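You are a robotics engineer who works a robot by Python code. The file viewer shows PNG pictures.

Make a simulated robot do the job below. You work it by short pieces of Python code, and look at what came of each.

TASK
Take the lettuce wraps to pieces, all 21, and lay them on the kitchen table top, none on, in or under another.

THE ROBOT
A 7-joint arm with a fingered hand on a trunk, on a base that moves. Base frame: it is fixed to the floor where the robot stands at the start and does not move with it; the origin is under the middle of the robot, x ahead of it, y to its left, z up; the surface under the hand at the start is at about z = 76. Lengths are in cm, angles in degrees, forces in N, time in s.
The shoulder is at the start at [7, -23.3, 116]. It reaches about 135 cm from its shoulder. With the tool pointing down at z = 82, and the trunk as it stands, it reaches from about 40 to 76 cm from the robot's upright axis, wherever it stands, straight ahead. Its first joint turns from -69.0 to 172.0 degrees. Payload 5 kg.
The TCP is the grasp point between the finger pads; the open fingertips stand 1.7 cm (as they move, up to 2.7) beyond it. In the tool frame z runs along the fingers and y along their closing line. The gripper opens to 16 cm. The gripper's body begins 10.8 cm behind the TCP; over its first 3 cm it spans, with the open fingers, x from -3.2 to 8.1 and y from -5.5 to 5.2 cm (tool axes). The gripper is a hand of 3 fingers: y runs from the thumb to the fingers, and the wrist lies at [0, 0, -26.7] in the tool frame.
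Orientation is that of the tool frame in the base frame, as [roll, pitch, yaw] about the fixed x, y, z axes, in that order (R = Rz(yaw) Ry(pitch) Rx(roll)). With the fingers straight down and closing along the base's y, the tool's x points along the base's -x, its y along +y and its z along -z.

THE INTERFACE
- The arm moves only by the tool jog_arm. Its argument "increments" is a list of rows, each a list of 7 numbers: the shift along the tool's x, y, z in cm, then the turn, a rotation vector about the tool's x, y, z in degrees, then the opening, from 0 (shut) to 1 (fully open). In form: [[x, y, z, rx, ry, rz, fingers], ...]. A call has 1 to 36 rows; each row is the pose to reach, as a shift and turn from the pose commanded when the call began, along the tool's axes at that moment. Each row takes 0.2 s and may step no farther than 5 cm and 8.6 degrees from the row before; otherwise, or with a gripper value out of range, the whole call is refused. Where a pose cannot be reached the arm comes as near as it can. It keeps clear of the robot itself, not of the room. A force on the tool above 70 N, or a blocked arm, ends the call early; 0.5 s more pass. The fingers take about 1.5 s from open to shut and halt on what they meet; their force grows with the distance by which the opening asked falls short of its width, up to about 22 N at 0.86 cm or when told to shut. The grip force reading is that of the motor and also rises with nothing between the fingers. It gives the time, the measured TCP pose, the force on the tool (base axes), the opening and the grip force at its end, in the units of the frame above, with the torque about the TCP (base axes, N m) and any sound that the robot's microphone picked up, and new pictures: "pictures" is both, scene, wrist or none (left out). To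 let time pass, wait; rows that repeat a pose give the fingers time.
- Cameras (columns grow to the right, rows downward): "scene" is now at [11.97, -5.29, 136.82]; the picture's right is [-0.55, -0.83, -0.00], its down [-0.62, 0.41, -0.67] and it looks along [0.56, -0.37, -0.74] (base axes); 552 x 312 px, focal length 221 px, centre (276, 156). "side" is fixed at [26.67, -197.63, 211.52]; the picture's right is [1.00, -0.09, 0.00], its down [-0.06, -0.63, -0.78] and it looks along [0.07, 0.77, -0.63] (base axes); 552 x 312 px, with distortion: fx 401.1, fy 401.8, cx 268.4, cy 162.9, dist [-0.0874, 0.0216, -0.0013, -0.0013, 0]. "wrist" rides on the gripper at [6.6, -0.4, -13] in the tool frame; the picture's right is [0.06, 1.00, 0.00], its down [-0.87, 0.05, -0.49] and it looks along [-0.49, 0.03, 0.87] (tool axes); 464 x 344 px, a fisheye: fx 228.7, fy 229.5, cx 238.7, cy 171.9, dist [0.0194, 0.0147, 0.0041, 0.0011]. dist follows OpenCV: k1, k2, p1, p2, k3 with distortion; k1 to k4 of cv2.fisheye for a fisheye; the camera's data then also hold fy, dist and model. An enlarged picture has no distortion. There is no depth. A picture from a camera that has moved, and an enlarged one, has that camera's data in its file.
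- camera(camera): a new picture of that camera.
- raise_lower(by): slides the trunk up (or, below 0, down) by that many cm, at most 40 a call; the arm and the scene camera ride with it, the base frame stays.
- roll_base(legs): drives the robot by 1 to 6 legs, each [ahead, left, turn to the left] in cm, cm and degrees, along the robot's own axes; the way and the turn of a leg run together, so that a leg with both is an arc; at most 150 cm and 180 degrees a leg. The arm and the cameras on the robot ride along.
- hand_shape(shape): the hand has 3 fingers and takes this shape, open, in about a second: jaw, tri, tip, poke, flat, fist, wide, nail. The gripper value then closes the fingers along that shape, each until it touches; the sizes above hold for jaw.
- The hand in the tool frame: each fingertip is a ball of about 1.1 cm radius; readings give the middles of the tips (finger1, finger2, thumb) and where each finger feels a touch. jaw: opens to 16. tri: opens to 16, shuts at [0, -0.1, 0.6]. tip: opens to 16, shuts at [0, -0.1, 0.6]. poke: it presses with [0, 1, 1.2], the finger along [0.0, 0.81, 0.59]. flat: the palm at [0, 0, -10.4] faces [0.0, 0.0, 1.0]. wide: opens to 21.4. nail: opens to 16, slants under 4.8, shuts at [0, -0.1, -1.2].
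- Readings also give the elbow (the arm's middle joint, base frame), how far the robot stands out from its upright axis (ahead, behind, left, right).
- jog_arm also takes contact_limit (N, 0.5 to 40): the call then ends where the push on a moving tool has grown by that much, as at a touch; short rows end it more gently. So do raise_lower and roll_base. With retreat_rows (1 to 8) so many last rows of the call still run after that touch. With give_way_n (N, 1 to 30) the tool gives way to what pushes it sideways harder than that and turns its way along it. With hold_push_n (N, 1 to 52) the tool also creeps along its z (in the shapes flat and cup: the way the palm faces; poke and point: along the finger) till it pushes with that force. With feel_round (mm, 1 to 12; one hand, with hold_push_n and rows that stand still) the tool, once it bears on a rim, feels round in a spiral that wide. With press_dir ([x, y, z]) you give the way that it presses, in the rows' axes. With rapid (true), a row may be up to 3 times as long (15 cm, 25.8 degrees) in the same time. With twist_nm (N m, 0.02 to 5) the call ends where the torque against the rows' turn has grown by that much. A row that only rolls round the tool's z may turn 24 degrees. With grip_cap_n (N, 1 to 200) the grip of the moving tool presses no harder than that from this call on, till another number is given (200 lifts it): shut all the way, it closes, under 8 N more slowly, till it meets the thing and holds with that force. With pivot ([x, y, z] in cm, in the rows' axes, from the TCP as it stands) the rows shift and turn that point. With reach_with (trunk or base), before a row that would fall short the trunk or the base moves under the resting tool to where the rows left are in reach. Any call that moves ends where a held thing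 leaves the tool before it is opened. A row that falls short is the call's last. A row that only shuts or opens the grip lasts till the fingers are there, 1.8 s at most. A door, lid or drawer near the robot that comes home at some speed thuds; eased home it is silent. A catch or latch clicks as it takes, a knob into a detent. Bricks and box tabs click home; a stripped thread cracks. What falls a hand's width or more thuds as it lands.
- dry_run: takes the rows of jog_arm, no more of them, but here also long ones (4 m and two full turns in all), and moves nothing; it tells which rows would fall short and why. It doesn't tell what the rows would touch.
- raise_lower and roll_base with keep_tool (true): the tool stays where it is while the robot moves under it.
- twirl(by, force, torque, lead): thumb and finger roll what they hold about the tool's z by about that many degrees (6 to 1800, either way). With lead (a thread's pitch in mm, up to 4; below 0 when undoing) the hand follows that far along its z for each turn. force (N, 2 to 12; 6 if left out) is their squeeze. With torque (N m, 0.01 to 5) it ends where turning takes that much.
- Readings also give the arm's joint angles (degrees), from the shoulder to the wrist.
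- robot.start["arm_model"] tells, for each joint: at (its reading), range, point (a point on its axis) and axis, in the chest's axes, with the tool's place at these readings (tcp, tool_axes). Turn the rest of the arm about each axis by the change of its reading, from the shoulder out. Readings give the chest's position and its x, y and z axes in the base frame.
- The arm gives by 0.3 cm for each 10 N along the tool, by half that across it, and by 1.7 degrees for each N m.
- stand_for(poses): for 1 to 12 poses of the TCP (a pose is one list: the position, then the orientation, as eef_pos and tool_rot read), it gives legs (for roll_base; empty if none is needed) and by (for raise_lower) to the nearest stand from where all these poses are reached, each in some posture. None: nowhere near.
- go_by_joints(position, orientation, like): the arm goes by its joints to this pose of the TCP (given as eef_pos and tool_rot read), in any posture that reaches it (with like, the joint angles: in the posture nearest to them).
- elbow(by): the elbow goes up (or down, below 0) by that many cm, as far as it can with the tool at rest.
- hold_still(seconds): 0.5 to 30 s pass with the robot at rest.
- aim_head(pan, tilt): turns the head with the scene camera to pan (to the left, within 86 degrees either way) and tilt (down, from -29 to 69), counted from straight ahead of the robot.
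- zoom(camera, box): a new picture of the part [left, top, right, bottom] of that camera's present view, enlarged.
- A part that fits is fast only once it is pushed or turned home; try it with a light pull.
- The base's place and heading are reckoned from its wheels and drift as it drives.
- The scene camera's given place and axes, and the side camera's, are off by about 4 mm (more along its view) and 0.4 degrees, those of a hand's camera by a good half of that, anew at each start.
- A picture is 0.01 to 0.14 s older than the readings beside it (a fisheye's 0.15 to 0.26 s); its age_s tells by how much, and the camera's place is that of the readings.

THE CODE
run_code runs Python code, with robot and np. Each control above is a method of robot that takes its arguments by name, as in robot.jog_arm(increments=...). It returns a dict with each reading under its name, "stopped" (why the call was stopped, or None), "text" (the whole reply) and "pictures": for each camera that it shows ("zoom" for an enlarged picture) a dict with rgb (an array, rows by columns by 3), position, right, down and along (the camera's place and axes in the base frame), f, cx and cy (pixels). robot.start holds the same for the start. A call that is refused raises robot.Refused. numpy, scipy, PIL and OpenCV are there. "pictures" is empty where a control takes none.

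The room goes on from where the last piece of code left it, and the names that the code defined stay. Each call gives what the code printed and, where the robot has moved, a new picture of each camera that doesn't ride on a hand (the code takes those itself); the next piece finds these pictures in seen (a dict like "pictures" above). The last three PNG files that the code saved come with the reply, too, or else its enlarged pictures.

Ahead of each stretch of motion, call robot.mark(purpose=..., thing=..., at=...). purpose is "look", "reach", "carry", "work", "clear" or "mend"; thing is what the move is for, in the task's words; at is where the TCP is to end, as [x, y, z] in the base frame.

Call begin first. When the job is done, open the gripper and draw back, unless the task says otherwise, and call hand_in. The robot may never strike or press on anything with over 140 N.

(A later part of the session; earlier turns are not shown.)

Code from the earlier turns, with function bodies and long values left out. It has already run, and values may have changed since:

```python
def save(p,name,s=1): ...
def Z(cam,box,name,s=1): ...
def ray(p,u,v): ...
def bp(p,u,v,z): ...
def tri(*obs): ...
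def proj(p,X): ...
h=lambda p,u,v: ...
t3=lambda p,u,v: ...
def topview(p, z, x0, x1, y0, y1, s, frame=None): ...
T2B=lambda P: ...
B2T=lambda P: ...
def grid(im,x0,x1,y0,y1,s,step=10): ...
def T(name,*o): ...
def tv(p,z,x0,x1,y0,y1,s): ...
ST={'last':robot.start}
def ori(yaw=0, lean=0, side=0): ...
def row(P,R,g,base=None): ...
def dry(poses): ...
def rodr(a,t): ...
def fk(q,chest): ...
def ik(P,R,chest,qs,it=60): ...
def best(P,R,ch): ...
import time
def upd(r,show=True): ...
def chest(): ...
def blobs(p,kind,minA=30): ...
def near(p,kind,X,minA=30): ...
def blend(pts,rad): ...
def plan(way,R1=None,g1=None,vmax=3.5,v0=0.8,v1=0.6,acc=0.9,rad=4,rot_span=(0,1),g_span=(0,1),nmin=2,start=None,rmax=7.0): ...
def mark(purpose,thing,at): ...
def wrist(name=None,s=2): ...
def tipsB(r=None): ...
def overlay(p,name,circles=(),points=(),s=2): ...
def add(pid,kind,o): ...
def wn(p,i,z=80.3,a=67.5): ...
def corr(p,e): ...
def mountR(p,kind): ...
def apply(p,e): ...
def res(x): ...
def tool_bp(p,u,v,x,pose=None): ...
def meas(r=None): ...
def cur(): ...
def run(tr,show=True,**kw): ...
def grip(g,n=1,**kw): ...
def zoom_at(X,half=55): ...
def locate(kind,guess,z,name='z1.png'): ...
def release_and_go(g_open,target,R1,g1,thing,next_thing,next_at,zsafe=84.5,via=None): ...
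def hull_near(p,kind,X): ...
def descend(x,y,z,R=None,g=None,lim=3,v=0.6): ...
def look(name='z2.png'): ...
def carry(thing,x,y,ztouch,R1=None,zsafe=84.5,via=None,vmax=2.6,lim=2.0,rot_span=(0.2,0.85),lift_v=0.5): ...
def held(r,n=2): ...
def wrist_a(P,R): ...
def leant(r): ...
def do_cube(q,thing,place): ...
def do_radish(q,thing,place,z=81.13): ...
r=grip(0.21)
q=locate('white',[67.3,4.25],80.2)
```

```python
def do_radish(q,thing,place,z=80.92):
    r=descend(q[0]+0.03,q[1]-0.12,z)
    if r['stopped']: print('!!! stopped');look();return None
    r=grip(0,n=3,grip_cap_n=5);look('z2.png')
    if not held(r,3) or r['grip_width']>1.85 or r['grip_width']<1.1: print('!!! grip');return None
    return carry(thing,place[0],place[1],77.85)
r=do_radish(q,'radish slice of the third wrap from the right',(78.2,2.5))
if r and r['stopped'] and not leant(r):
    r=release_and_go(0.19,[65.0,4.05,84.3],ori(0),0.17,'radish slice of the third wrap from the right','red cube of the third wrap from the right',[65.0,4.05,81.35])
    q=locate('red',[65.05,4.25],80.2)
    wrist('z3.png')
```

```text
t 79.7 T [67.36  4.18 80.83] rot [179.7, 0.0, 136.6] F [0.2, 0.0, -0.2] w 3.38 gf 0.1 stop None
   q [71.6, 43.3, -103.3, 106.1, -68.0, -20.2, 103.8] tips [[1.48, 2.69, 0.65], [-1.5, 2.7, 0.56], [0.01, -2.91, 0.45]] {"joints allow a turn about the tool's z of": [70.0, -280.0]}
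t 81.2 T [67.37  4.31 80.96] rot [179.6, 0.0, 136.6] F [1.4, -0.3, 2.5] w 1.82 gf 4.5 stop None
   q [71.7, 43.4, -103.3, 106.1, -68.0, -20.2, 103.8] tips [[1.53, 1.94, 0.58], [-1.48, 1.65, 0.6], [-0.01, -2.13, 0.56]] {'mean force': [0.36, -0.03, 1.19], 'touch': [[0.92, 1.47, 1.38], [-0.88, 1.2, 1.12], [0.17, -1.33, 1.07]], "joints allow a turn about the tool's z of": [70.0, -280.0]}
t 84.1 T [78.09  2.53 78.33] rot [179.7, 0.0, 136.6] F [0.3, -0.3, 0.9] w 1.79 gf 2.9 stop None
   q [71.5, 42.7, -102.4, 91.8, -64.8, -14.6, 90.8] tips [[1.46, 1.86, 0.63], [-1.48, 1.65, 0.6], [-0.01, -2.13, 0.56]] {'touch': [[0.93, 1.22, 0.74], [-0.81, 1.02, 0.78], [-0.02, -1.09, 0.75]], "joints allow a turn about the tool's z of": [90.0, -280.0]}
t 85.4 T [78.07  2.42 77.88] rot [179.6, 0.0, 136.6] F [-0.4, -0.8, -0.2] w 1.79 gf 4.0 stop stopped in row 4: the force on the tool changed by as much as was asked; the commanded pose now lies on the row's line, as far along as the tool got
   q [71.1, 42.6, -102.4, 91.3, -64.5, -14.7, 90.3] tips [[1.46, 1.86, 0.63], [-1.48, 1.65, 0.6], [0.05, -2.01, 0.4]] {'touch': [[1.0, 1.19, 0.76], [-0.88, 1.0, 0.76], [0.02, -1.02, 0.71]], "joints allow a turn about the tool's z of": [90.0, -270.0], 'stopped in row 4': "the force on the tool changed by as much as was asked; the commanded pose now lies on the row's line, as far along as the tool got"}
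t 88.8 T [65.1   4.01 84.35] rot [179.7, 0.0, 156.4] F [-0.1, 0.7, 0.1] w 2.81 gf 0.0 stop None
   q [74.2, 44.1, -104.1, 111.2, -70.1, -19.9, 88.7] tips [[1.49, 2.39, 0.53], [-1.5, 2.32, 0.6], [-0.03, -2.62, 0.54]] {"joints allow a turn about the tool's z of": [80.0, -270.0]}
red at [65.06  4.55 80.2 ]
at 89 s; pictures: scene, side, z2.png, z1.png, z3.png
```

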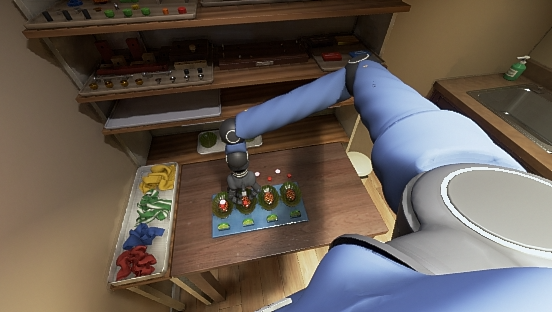

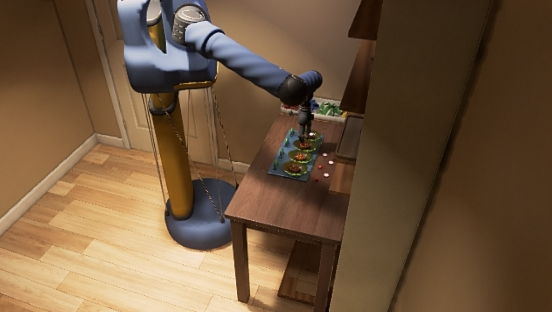

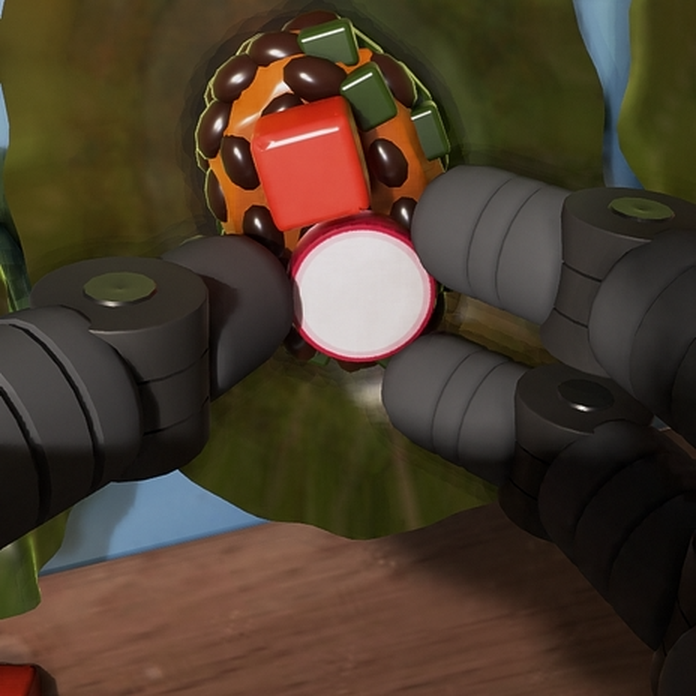

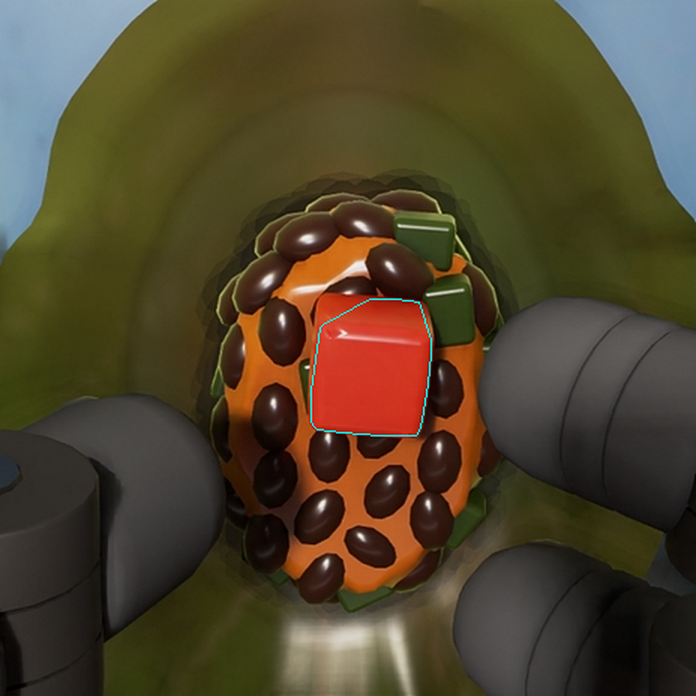

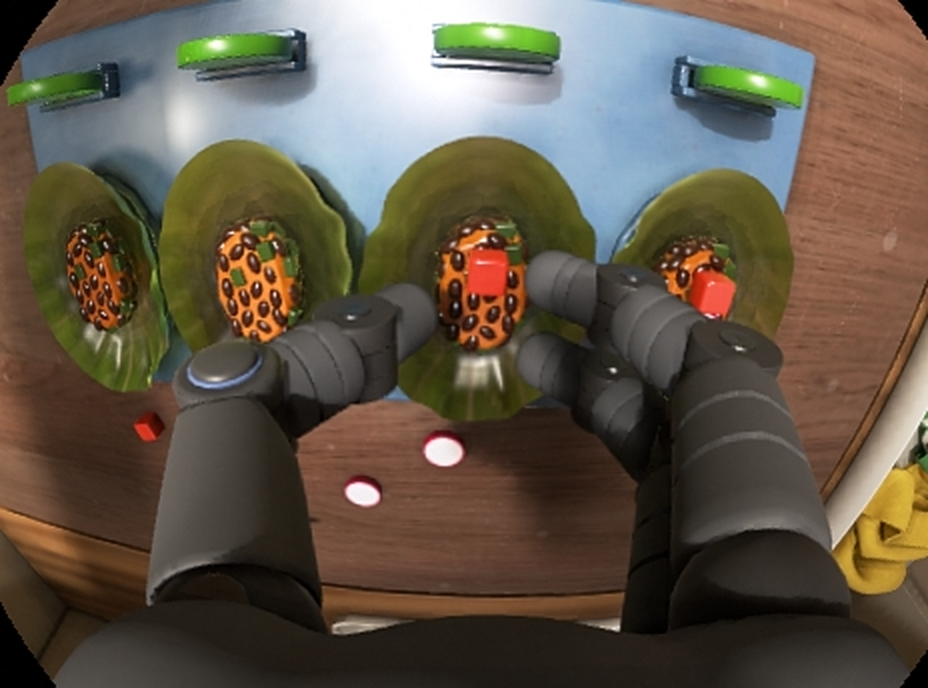

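```python
def do_cube(q,thing,place,z=81.38):
    r=descend(q[0],q[1]-0.2,z)
    if r['stopped']: print('!!! stopped');look();return None
    r=grip(0,n=3,grip_cap_n=5);look('z2.png')
    t=r.get('touch',[None]*3)
    if not held(r,2) or t[2] is None or t[2][2]>1.2 or r['grip_width']>1.3: print('!!! grip');return None
    return carry(thing,place[0],place[1],78.05)
r=do_cube(q-[0.04,0,0],'red cube of the third wrap from the right',(78.1,8.7))
if r and r['stopped'] and not leant(r):
    r=release_and_go(0.17,[67.3,14.5,84.3],ori(-20),0.21,'red cube of the third wrap from the right','radish slice of the left wrap',[67.3,14.55,80.95])
    q=locate('white',[67.35,14.65],80.2)
    wrist('z3.png')
```

```text
t 90.4 T [65.09  4.6  81.38] rot [179.8, 0.0, 156.4] F [-1.1, 0.8, 0.1] w 2.81 gf 0.0 stop None
   q [72.0, 43.0, -104.4, 108.7, -68.2, -21.2, 86.9] tips [[1.49, 2.39, 0.53], [-1.5, 2.32, 0.6], [-0.03, -2.62, 0.54]] {"joints allow a turn about the tool's z of": [90.0, -270.0]}
t 92.1 T [65.08  4.59 81.39] rot [179.7, 0.0, 156.4] F [0.1, -0.1, 0.0] w 0.89 gf 3.0 stop None
   q [72.0, 43.0, -104.4, 108.7, -68.2, -21.2, 86.9] tips [[1.45, 1.66, 0.59], [-1.39, 0.87, 0.61], [-0.02, -1.64, 0.38]] {'mean force': [0.05, 0.24, 0.26], 'touch': [[1.12, 0.78, 0.6], None, [0.22, -0.65, 0.5]], "joints allow a turn about the tool's z of": [90.0, -270.0]}
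t 95.2 T [78.12  8.59 78.77] rot [-179.9, -0.1, 156.9] F [0.0, 0.6, -0.9] w 0.78 gf 2.6 stop None
   q [73.1, 36.6, -103.6, 88.4, -65.9, -13.1, 73.8] tips [[1.45, 1.66, 0.59], [-1.39, 0.87, 0.61], [-0.03, -1.72, 0.51]] {'touch': [[1.11, 0.8, 0.59], None, [0.2, -0.63, 0.46]], "joints allow a turn about the tool's z of": [100.0, -260.0]}
t 96.9 T [78.23  8.76 77.81] rot [-179.9, -0.1, 156.9] F [-0.2, 1.0, 1.0] w 0.8 gf 2.9 stop stopped in row 6: the force on the tool changed by as much as was asked; the commanded pose now lies on the row's line, as far along as the tool got
   q [72.4, 36.2, -103.6, 87.4, -65.3, -13.4, 73.2] tips [[1.47, 1.45, 0.66], [-1.39, 0.87, 0.61], [-0.03, -1.72, 0.51]] {'touch': [[1.08, 0.73, 0.59], None, [0.25, -0.8, 0.51]], "joints allow a turn about the tool's z of": [110.0, -260.0], 'stopped in row 6': "the force on the tool changed by as much as was asked; the commanded pose now lies on the row's line, as far along as the tool got"}
t 100.5 T [67.2  14.46 84.52] rot [179.8, 0.2, 136.5] F [0.4, 0.1, -0.7] w 3.32 gf 0.0 stop None
   q [75.5, 33.5, -103.1, 102.4, -71.7, -16.9, 111.2] tips [[1.47, 2.72, 0.64], [-1.45, 2.74, 0.59], [-0.02, -2.78, 0.49]] {"joints allow a turn about the tool's z of": [60.0, -290.0]}
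white at [66.86 14.53 80.2 ]
at 100 s; pictures: scene, side, z2.png, z1.png, z3.png
```

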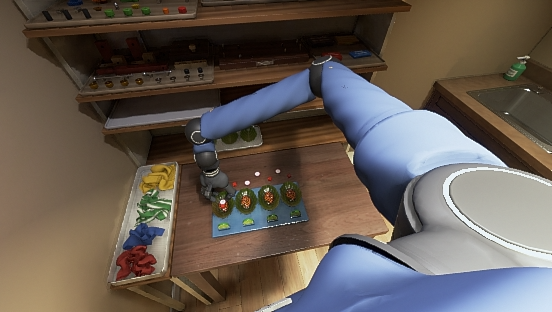

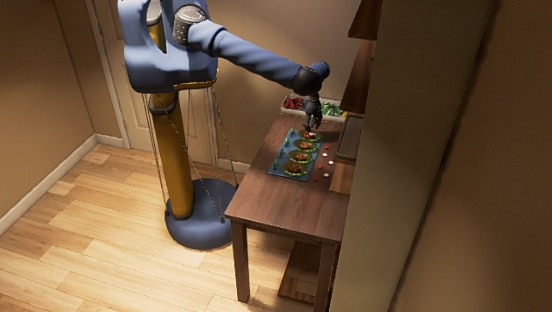

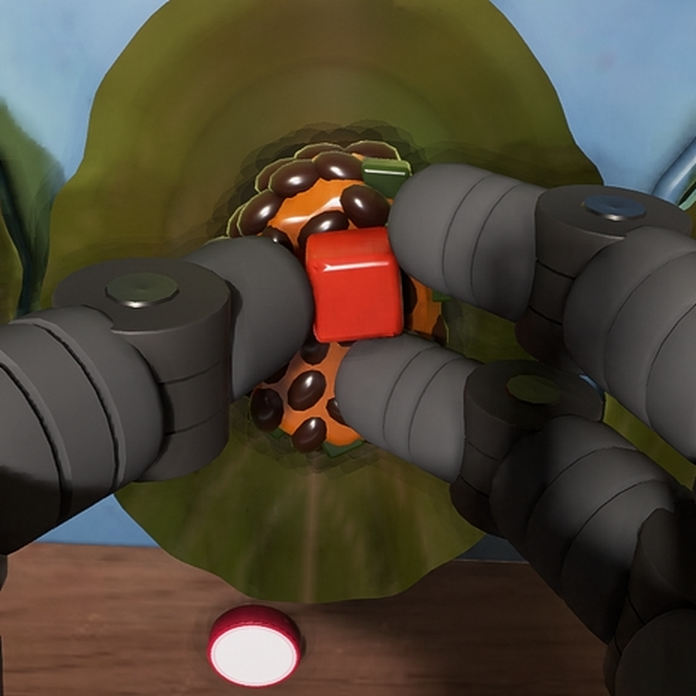

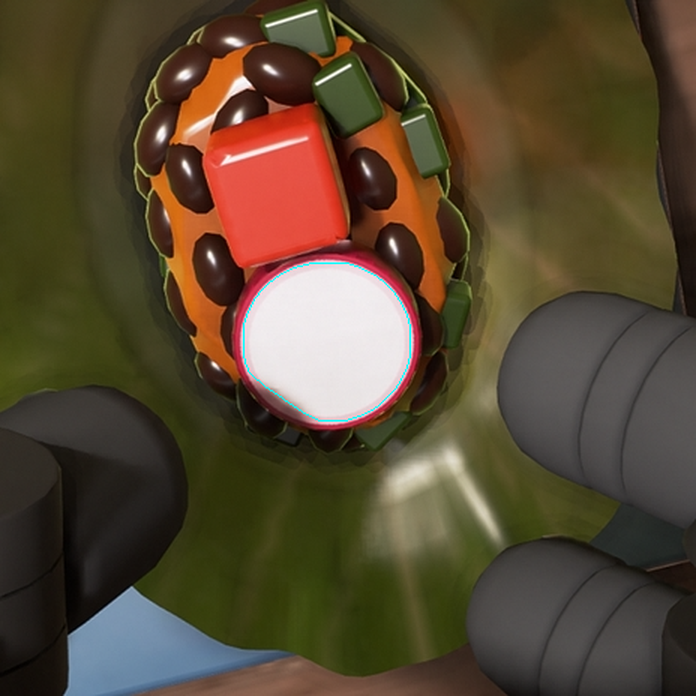

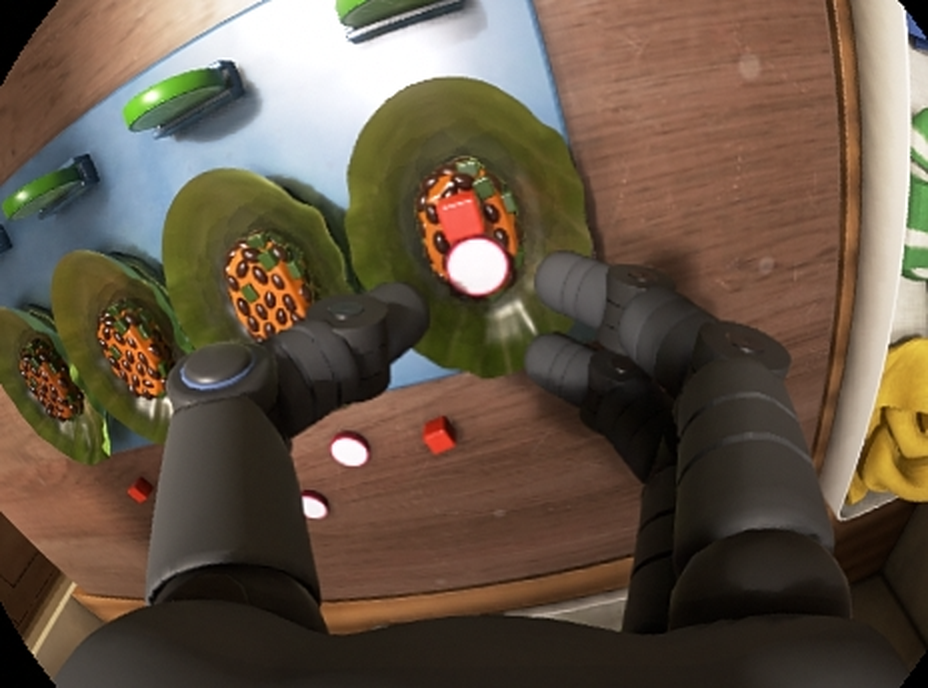

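```python
r=do_radish(q+[0.05,0,0],'radish slice of the left wrap',(78.2,14.8),z=80.9)
if r and r['stopped'] and not leant(r):
    r=release_and_go(0.19,[64.8,14.4,84.3],ori(0),0.17,'radish slice of the left wrap','red cube of the left wrap',[64.8,14.4,81.35])
    q=locate('red',[64.8,14.6],80.2)
    wrist('z3.png')
```

```text
t 102.3 T [66.91 14.43 80.83] rot [179.8, 0.1, 136.5] F [-0.9, 0.0, 0.7] w 3.32 gf 0.1 stop None
   q [73.1, 32.7, -104.4, 99.8, -68.8, -18.4, 109.0] tips [[1.47, 2.72, 0.64], [-1.45, 2.74, 0.59], [-0.02, -2.78, 0.49]] {"joints allow a turn about the tool's z of": [70.0, -290.0]}
t 103.7 T [67.05 14.41 80.9 ] rot [179.8, 0.1, 136.5] F [0.1, 0.6, 2.5] w 1.94 gf 4.8 stop None
   q [73.2, 32.7, -104.4, 99.8, -68.8, -18.3, 109.1] tips [[1.48, 2.13, 0.65], [-1.5, 2.11, 0.56], [-0.07, -2.11, 0.51]] {'mean force': [0.31, 0.44, 1.16], 'touch': [[1.06, 1.79, 1.78], [-0.9, 1.69, 1.43], [-0.01, -1.68, 1.36]], "joints allow a turn about the tool's z of": [70.0, -290.0]}
!!! grip
at 104 s; pictures: scene, side, z2.png
```

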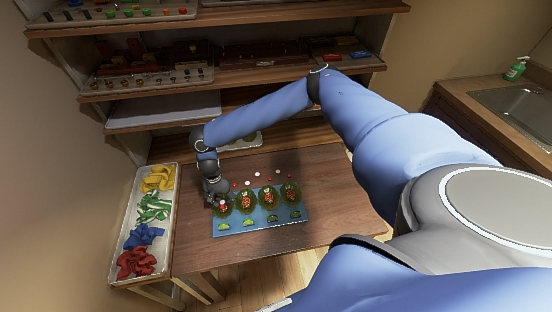

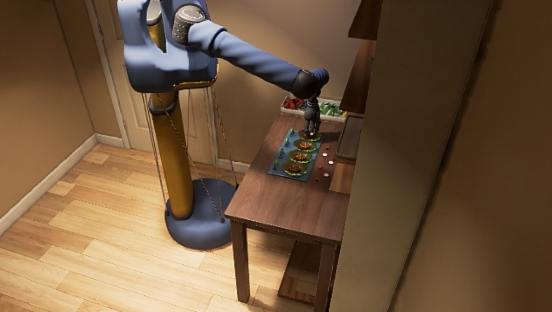

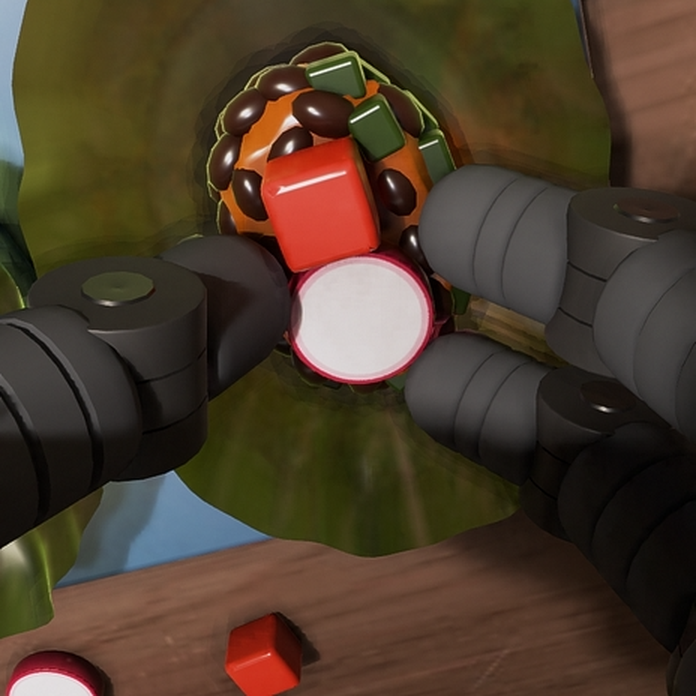

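```python
Z('scene',[205,188,240,218],'z1.png',2);Z('side',[292,120,328,146],'z2.png',2)
q=locate('white',[67.2,14.6],80.2,'z3.png');print(B2T(cur()[0]))
```

```text
white at [67.37 14.5  80.2 ]
[66.93 14.42 80.88]
at 104 s; pictures: z1.png, z2.png, z3.png
```

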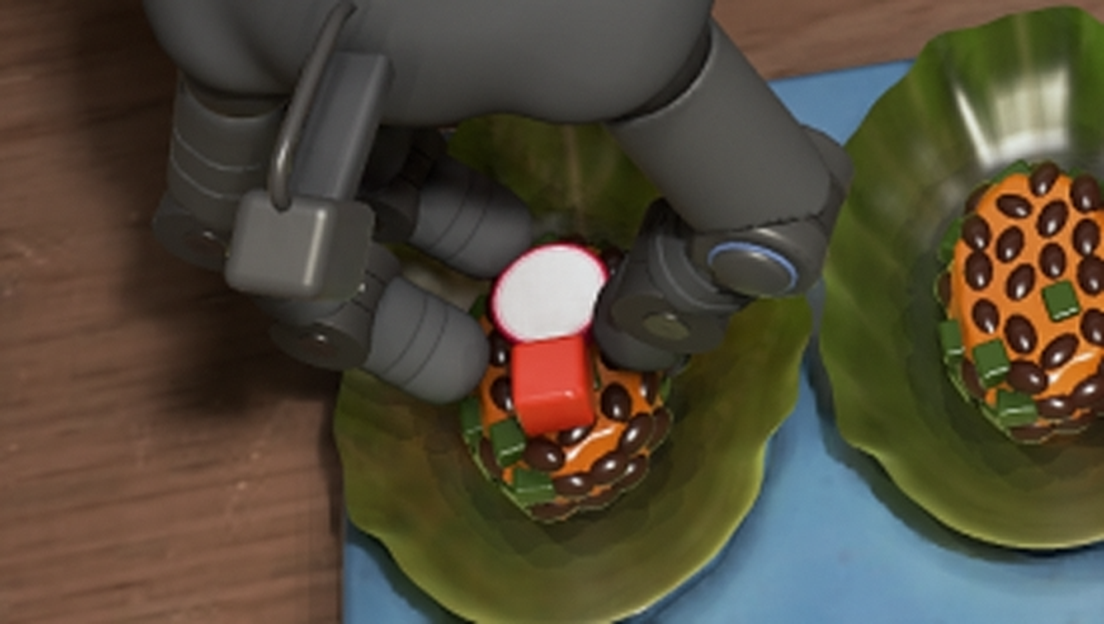

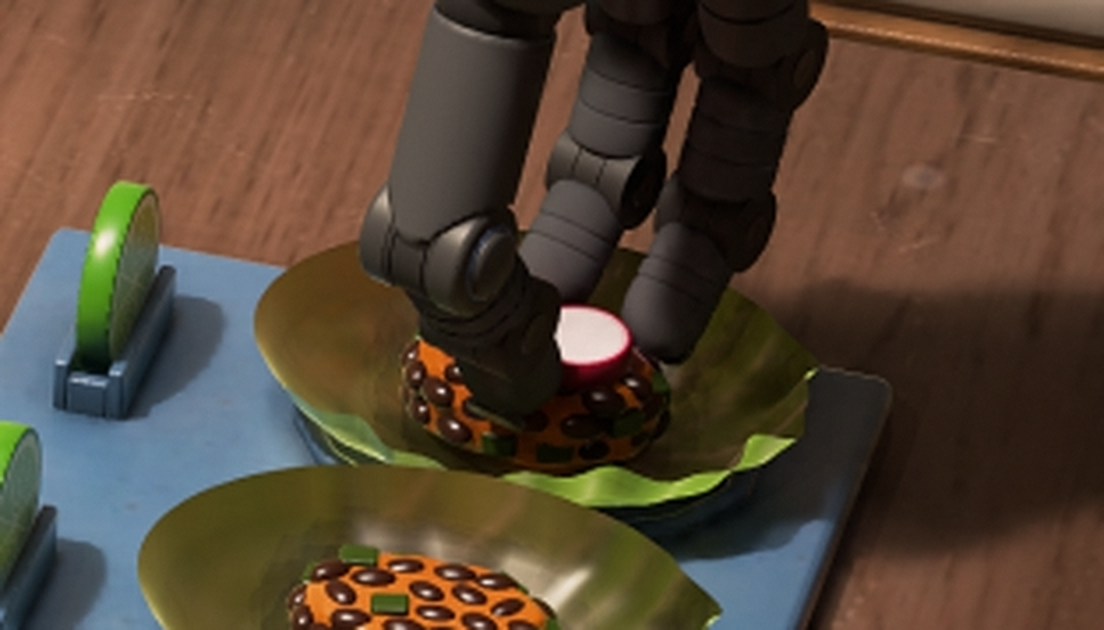

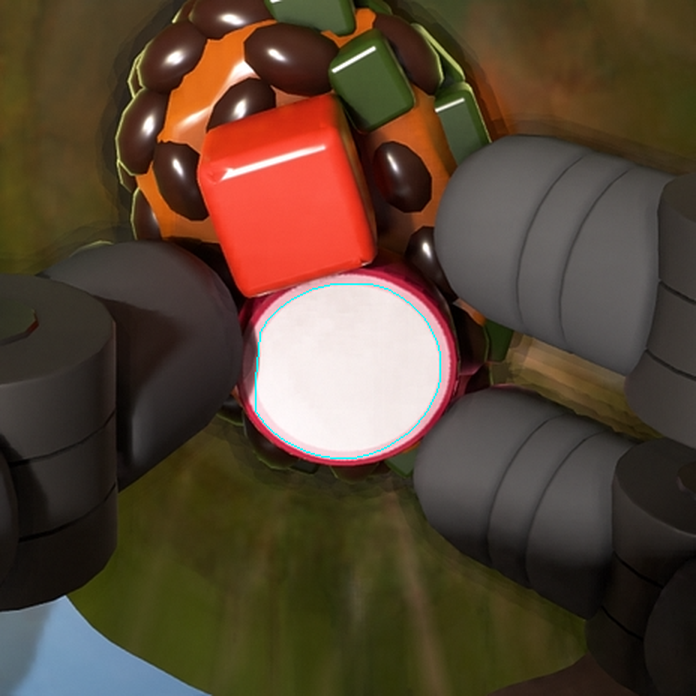

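```python
mark('mend','radish slice of the left wrap',[67.35,14.4,80.97])
P0,R0=cur();P=T2B([67.33,14.38,80.97])
r=run([(P0+[0,0,0.05],R0,0.2),(P,R0,0.2),(P,R0,0.2)])
r=grip(0,n=3,grip_cap_n=5);look('z2.png')
if held(r,3) and 1.1<r['grip_width']<1.9:
    r=carry('radish slice of the left wrap',78.2,14.8,77.8)
    if r and r['stopped'] and not leant(r):
        r=release_and_go(0.19,[65.0,14.4,84.3],ori(0),0.17,'radish slice of the left wrap','red cube of the left wrap',[65.0,14.4,81.35])
        time.sleep(0.4)
        q=locate('red',[65.0,14.6],80.2)
        wrist('z3.png')
```

```text
t 105.0 T [67.33 14.44 80.99] rot [179.8, 0.1, 136.5] F [-0.6, 0.0, -0.3] w 3.32 gf 0.0 stop None
   q [73.3, 32.8, -104.2, 99.4, -68.9, -18.1, 108.5] tips [[1.37, 2.62, 0.59], [-1.44, 2.64, 0.65], [0.05, -2.81, 0.53]] {"joints allow a turn about the tool's z of": [70.0, -290.0]}
t 106.7 T [67.31 14.43 81.01] rot [179.8, 0.1, 136.5] F [0.3, -0.5, 0.6] w 1.81 gf 3.5 stop None
   q [73.3, 32.8, -104.2, 99.4, -68.9, -18.1, 108.6] tips [[1.51, 1.9, 0.62], [-1.51, 1.62, 0.58], [0.02, -2.1, 0.51]] {'mean force': [0.03, -0.12, 0.45], 'touch': [[0.9, 1.19, 0.87], [-0.81, 1.18, 1.14], [0.05, -1.33, 1.01]], "joints allow a turn about the tool's z of": [70.0, -290.0]}
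t 109.5 T [78.23 14.79 78.42] rot [179.9, 0.0, 136.4] F [-0.1, -0.3, 0.1] w 1.78 gf 5.8 stop None
   q [73.3, 30.7, -103.7, 83.8, -66.0, -12.3, 95.8] tips [[1.52, 1.74, 0.6], [-1.47, 1.59, 0.5], [-0.02, -1.93, 0.53]] {'touch': [[0.88, 1.22, 0.79], [-0.98, 0.97, 0.78], [-0.02, -1.17, 0.83]], "joints allow a turn about the tool's z of": [80.0, -280.0]}
t 111.0 T [78.27 14.75 77.89] rot [179.8, 0.1, 136.6] F [-0.1, -0.5, -0.3] w 1.78 gf 5.1 stop stopped in row 5: the force on the tool changed by as much as was asked; the commanded pose now lies on the row's line, as far along as the tool got
   q [72.8, 30.6, -103.7, 83.3, -65.7, -12.5, 95.3] tips [[1.52, 1.74, 0.6], [-1.47, 1.59, 0.5], [-0.02, -1.93, 0.53]] {'touch': [[0.94, 1.19, 0.73], [-0.94, 0.96, 0.79], [0.01, -1.06, 0.84]], "joints allow a turn about the tool's z of": [80.0, -280.0], 'stopped in row 5': "the force on the tool changed by as much as was asked; the commanded pose now lies on the row's line, as far along as the tool got"}
t 114.4 T [64.79 14.51 84.48] rot [179.9, 0.3, 156.7] F [0.0, 0.2, 1.0] w 2.72 gf 0.1 stop None
   q [75.8, 33.0, -104.9, 104.7, -70.7, -17.8, 93.6] tips [[1.39, 2.37, 0.63], [-1.52, 2.39, 0.65], [0.02, -2.58, 0.56]] {"joints allow a turn about the tool's z of": [80.0, -280.0]}
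red at [64.96 14.49 80.2 ]
at 114 s; pictures: scene, side, z2.png, z1.png, z3.png
```

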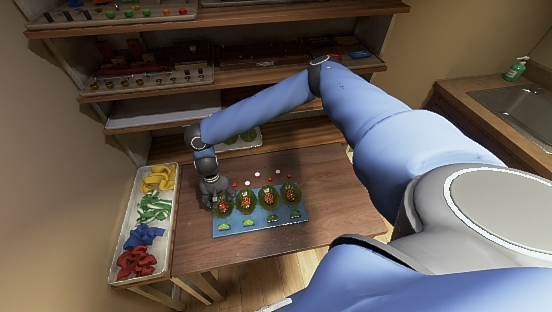

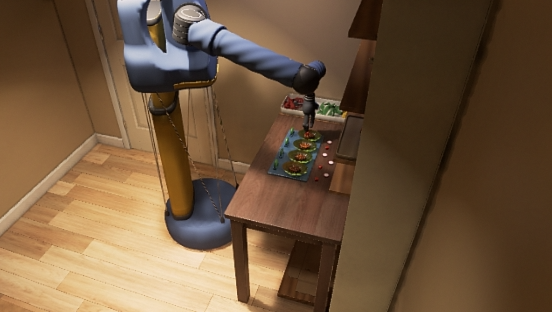

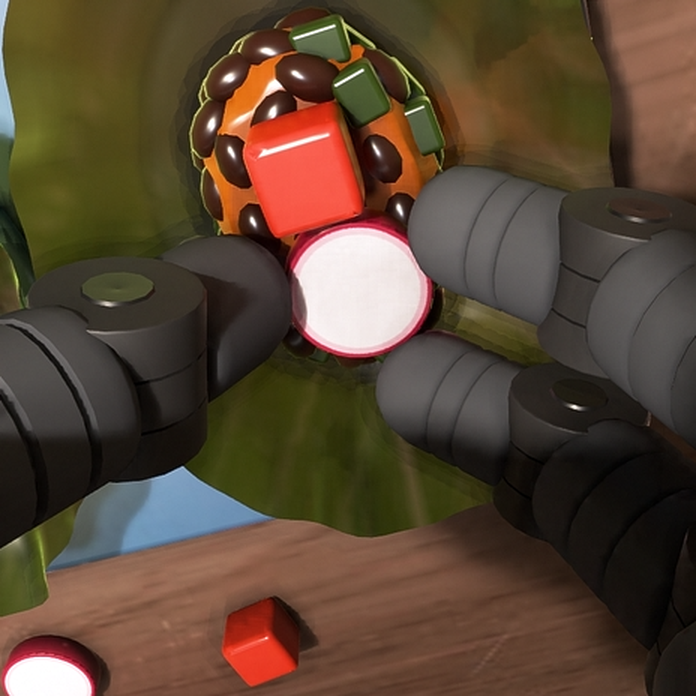

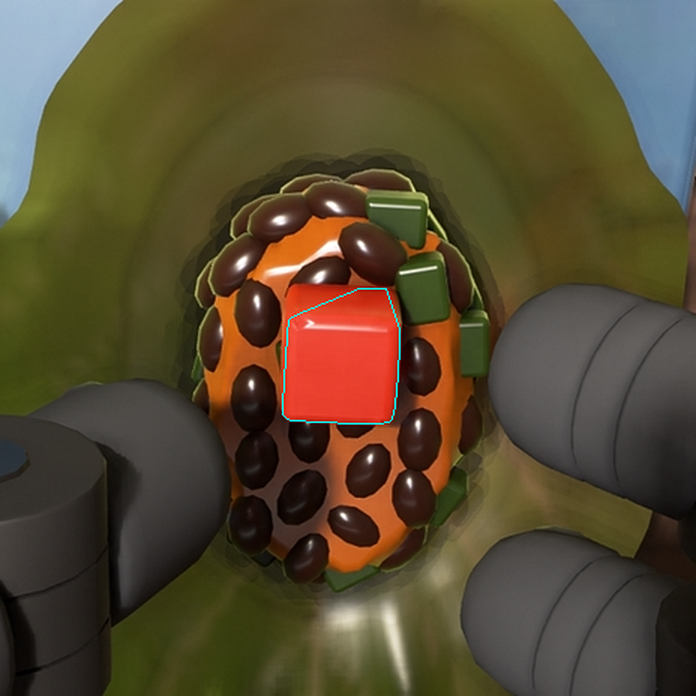

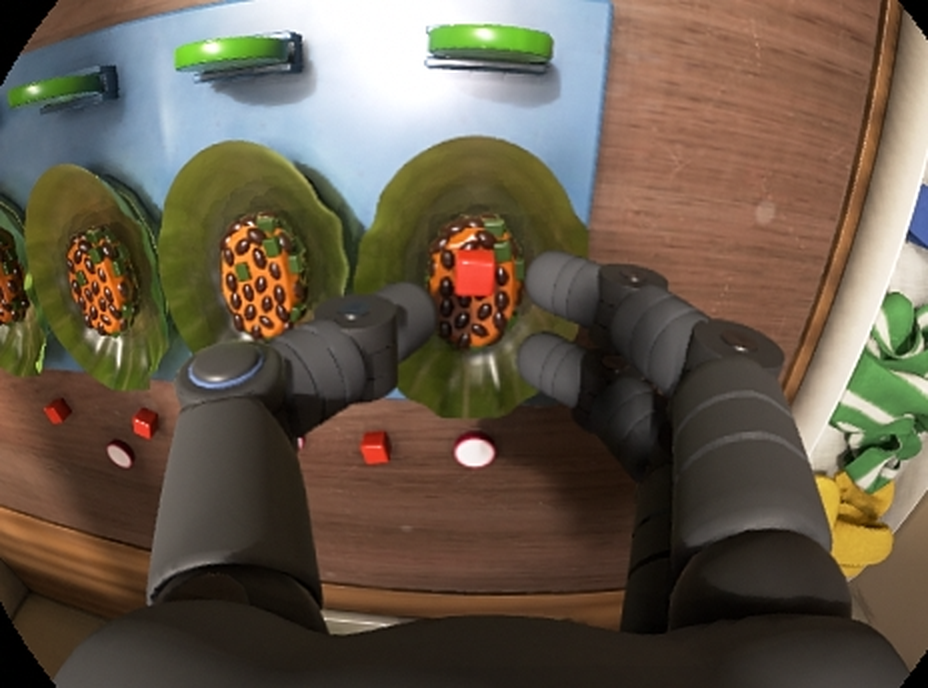

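```python
r=do_cube(q-[0.03,0,0],'red cube of the left wrap',(78.1,21.0))
if r and r['stopped'] and not leant(r):
    P0,R0=cur();p=B2T(P0);mark('clear','red cube of the left wrap',p+[0,0,2])
    run([(P0,R0,0.17)],show=False)
    mark('reach','filling of the left wrap',[66.4,14.6,79.7])
    r=run(plan([[p[0],p[1],85],[66.4,14.6,84.3]],ori(90),0.39,vmax=3,v0=0.6,rad=4,rot_span=(0.17,1),g_span=(0.2,0.6),rmax=8.3))
    time.sleep(0.4)
    wrist('z3.png');zf=zoom_at(T2B([66.2,14.6,79]),75);overlay(zf,'z1.png',[(X,1.05) for X in tipsB()],[T2B([66.2,14.6,79.4])])
```

```text
t 116.0 T [64.92 14.14 81.34] rot [179.8, 0.1, 156.7] F [0.4, 0.4, 0.5] w 2.72 gf 0.1 stop None
   q [73.6, 32.7, -105.4, 102.5, -68.9, -19.1, 91.5] tips [[1.39, 2.37, 0.63], [-1.52, 2.39, 0.65], [0.02, -2.58, 0.56]] {"joints allow a turn about the tool's z of": [80.0, -270.0]}
t 117.7 T [64.93 14.16 81.36] rot [179.8, 0.2, 156.7] F [0.2, 0.3, -0.2] w 0.7 gf 3.2 stop None
   q [73.6, 32.7, -105.4, 102.6, -68.9, -19.1, 91.6] tips [[1.47, 0.9, 0.48], [-1.51, 1.68, 0.69], [0.0, -1.52, 0.44]] {'mean force': [0.01, 0.01, 0.32], 'touch': [[0.64, 0.67, 0.58], [-1.06, 0.93, 0.6], [-0.26, -0.53, 0.58]], "joints allow a turn about the tool's z of": [80.0, -270.0]}
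t 120.7 T [78.25 20.95 78.73] rot [-179.7, 0.0, 156.7] F [0.0, 0.5, 0.6] w 0.57 gf 3.7 stop None
   q [74.3, 24.2, -104.9, 78.4, -66.4, -10.2, 77.4] tips [[1.49, 0.93, 0.62], [-1.45, 1.52, 0.7], [0.02, -1.47, 0.48]] {'touch': [[0.58, 0.8, 0.58], [-1.11, 0.88, 0.59], [-0.21, -0.58, 0.61]], "joints allow a turn about the tool's z of": [100.0, -270.0]}
t 122.3 T [78.2  21.11 77.95] rot [-179.7, 0.1, 156.7] F [0.0, 0.0, 0.0] w 0.64 gf 4.5 stop stopped in row 6: the force on the tool changed by as much as was asked; the commanded pose now lies on the row's line, as far along as the tool got
   q [73.8, 24.0, -104.9, 77.8, -65.9, -10.5, 77.0] tips [[1.48, 0.96, 0.65], [-1.45, 1.52, 0.7], [0.02, -1.47, 0.48]] {'touch': [[0.59, 0.79, 0.56], [-1.12, 0.94, 0.61], [-0.24, -0.53, 0.45]], "joints allow a turn about the tool's z of": [100.0, -270.0], 'stopped in row 6': "the force on the tool changed by as much as was asked; the commanded pose now lies on the row's line, as far along as the tool got"}
t 127.1 T [66.46 14.44 84.41] rot [179.9, 0.4, -113.2] F [-0.2, 1.2, 0.6] w 6.14 gf 0.0 stop None
   q [84.2, 30.8, -116.8, 104.1, -61.8, -12.1, 4.7] tips [[1.48, 4.02, 0.69], [-1.47, 4.1, 0.59], [-0.03, -4.3, 0.4]] {"joints allow a turn about the tool's z of": [170.0, -180.0]}
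at 127 s; pictures: scene, side, z2.png, z3.png, z1.png
```

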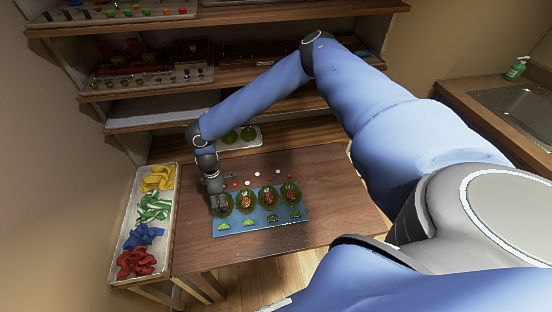

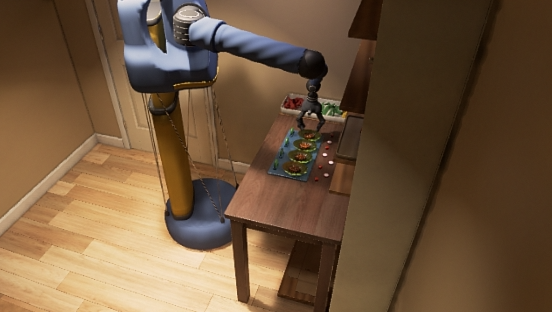

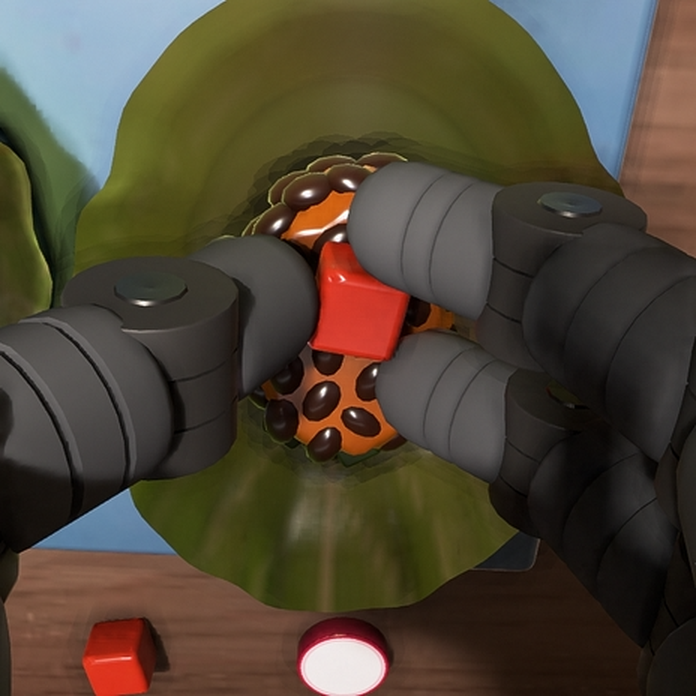

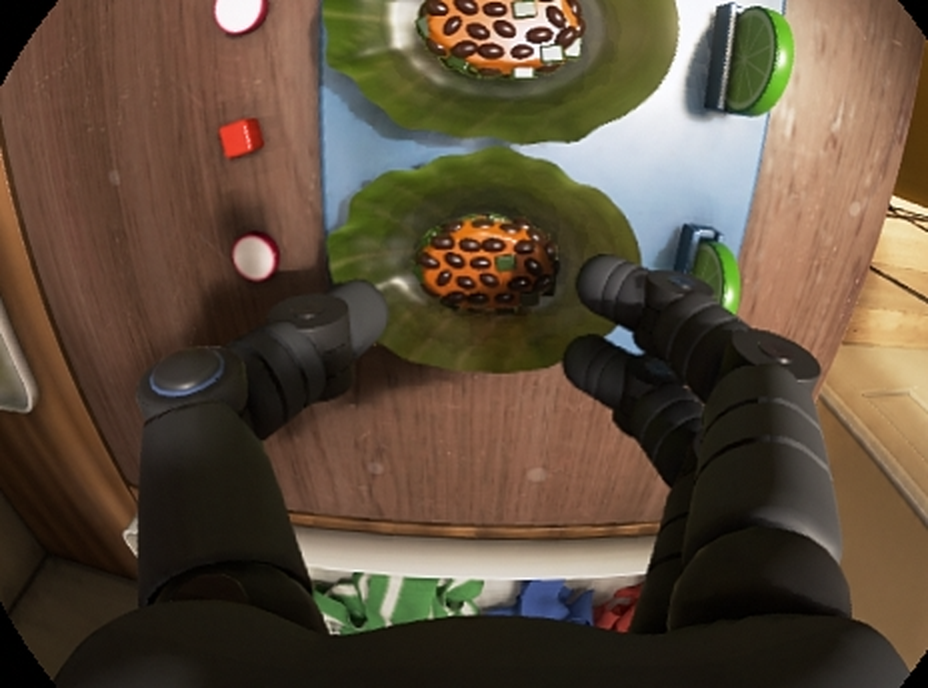

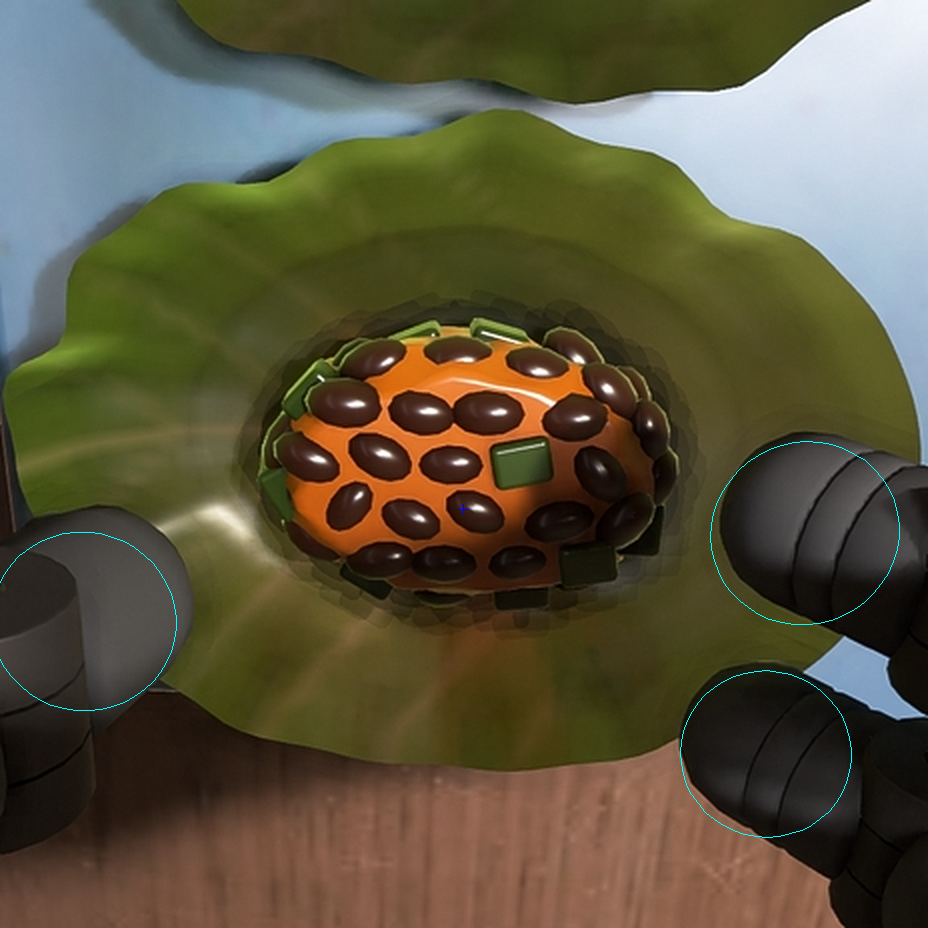

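```python
print('elbow',B2T(ST['last']['elbow']))
for n,(u,v) in dict(c=(469,463),l=(260,465),r=(678,470),t=(470,322),b=(470,603)).items(): print(n,B2T(bp(*h(zf,u,v),78.5)))
for n,(u,v) in dict(l=(8,400),r=(920,460),t=(500,110),b=(480,770)).items(): print('leaf',n,B2T(bp(*h(zf,u,v),80.1)))
f=B2T(bp(*h(zf,469,463),78.5))
r=descend(f[0]+0.2,f[1],79.6,lim=2.5,v=0.7)
z=zoom_at(T2B([66.2,14.6,79]),100);overlay(z,'z1.png',[(X,1.05) for X in tipsB()])
Z('side',[292,120,328,146],'z2.png',2);
```

```text
elbow [ 71.26 -23.01 141.02]
c [66.13 14.19 78.5 ]
l [69.38 14.43 78.5 ]
r [62.86 14.1  78.5 ]
t [66.27 12.03 78.5 ]
b [65.93 16.61 78.5 ]
leaf l [72.66 13.12 80.1 ]
leaf r [59.79 13.18 80.1 ]
leaf t [66.16  9.02 80.1 ]
leaf b [65.63 18.83 80.1 ]
t 129.6 T [66.18 14.13 80.22] rot [179.9, 0.3, -113.3] F [0.5, 0.6, -0.3] w 6.16 gf 0.1 stop stopped in row 7: the force on the tool changed by as much as was asked; the commanded pose now lies on the row's line, as far along as the tool got
   q [81.0, 30.0, -117.9, 101.1, -59.1, -13.8, 2.6] tips [[1.53, 4.22, 0.62], [-1.47, 4.1, 0.59], [-0.03, -4.3, 0.4]] {"joints allow a turn about the tool's z of": [180.0, -180.0], 'stopped in row 7': "the force on the tool changed by as much as was asked; the commanded pose now lies on the row's line, as far along as the tool got"}
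at 130 s; pictures: scene, side, z1.png, z2.png
```

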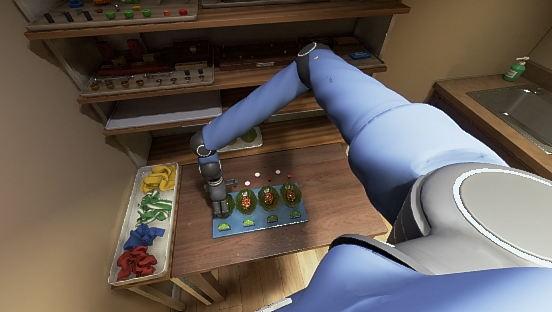

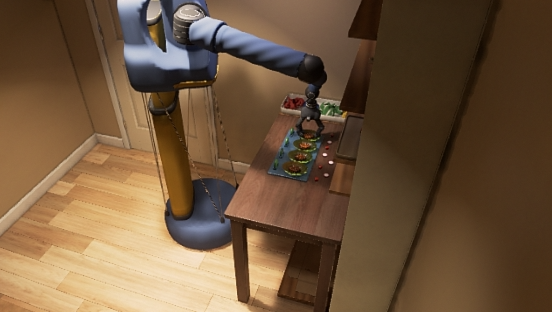

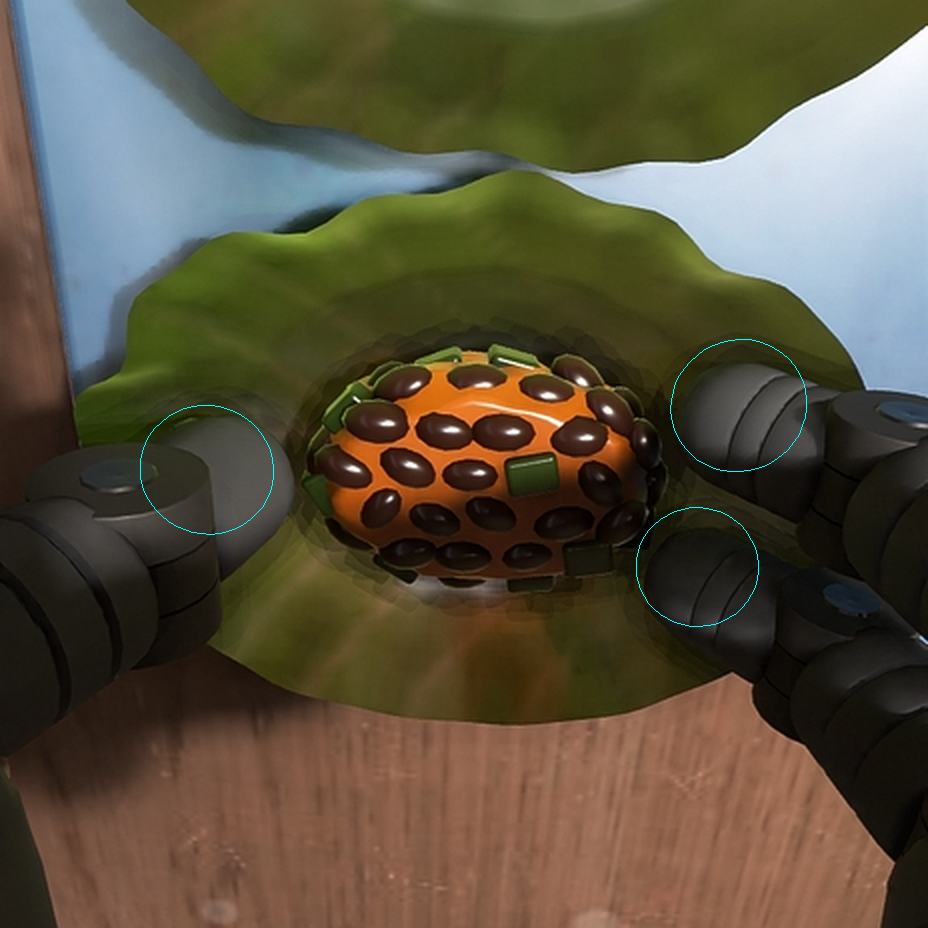

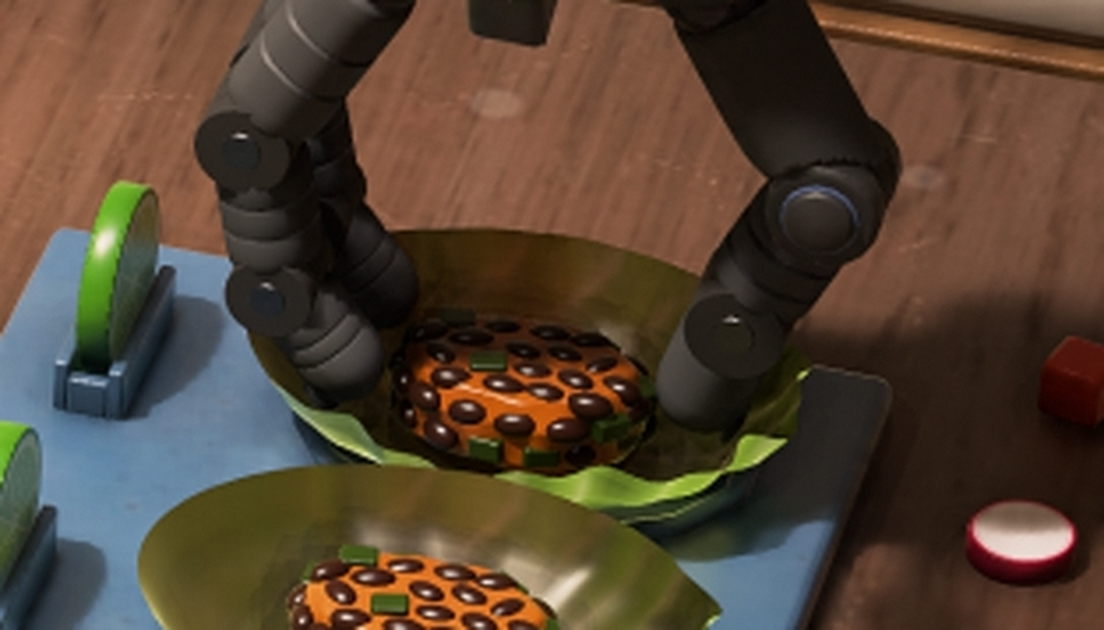

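```python
P0,R0=cur();p=B2T(P0)
tr=[(T2B(p+[0.2,0.05,0.0]),R0,0.36),(T2B(p+[0.35,0.1,-0.15]),R0,0.36),(T2B(p+[0.35,0.1,-0.33]),R0,0.36),(T2B(p+[0.35,0.1,-0.5]),R0,0.36)]
r=run(tr,contact_limit=2.5)
r=grip(0,n=3,grip_cap_n=6)
z=zoom_at(T2B([66.2,14.6,79]),100);overlay(z,'z1.png',[(X,1.05) for X in tipsB()])
Z('side',[292,120,328,146],'z2.png',2);
```

```text
t 131.0 T [66.47 14.33 80.32] rot [-180.0, 0.5, -113.3] F [0.0, -0.1, 0.2] w 5.8 gf 0.1 stop stopped in row 4: the force on the tool changed by as much as was asked; the commanded pose now lies on the row's line, as far along as the tool got
   q [80.8, 29.9, -117.7, 100.6, -59.1, -13.7, 2.2] tips [[1.57, 3.95, 0.58], [-1.43, 3.93, 0.62], [-0.01, -4.09, 0.5]] {'touch': [None, None, [-0.28, -4.57, 1.88]], "joints allow a turn about the tool's z of": [180.0, -180.0], 'stopped in row 4': "the force on the tool changed by as much as was asked; the commanded pose now lies on the row's line, as far along as the tool got"}
t 132.1 T [66.51 14.3  80.32] rot [-180.0, 0.5, -113.3] F [-0.1, -0.2, 0.8] w 4.79 gf 5.3 stop None
   q [80.8, 29.9, -117.7, 100.5, -59.1, -13.7, 2.2] tips [[1.51, 3.46, 0.61], [-1.47, 3.4, 0.61], [-0.11, -3.6, 0.46]] {'mean force': [-0.04, -0.09, 0.69], 'touch': [[1.16, 2.77, 1.17], [-1.07, 2.82, 1.22], [-0.07, -2.8, 1.13]], "joints allow a turn about the tool's z of": [180.0, -180.0]}
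at 132 s; pictures: scene, side, z1.png, z2.png
```

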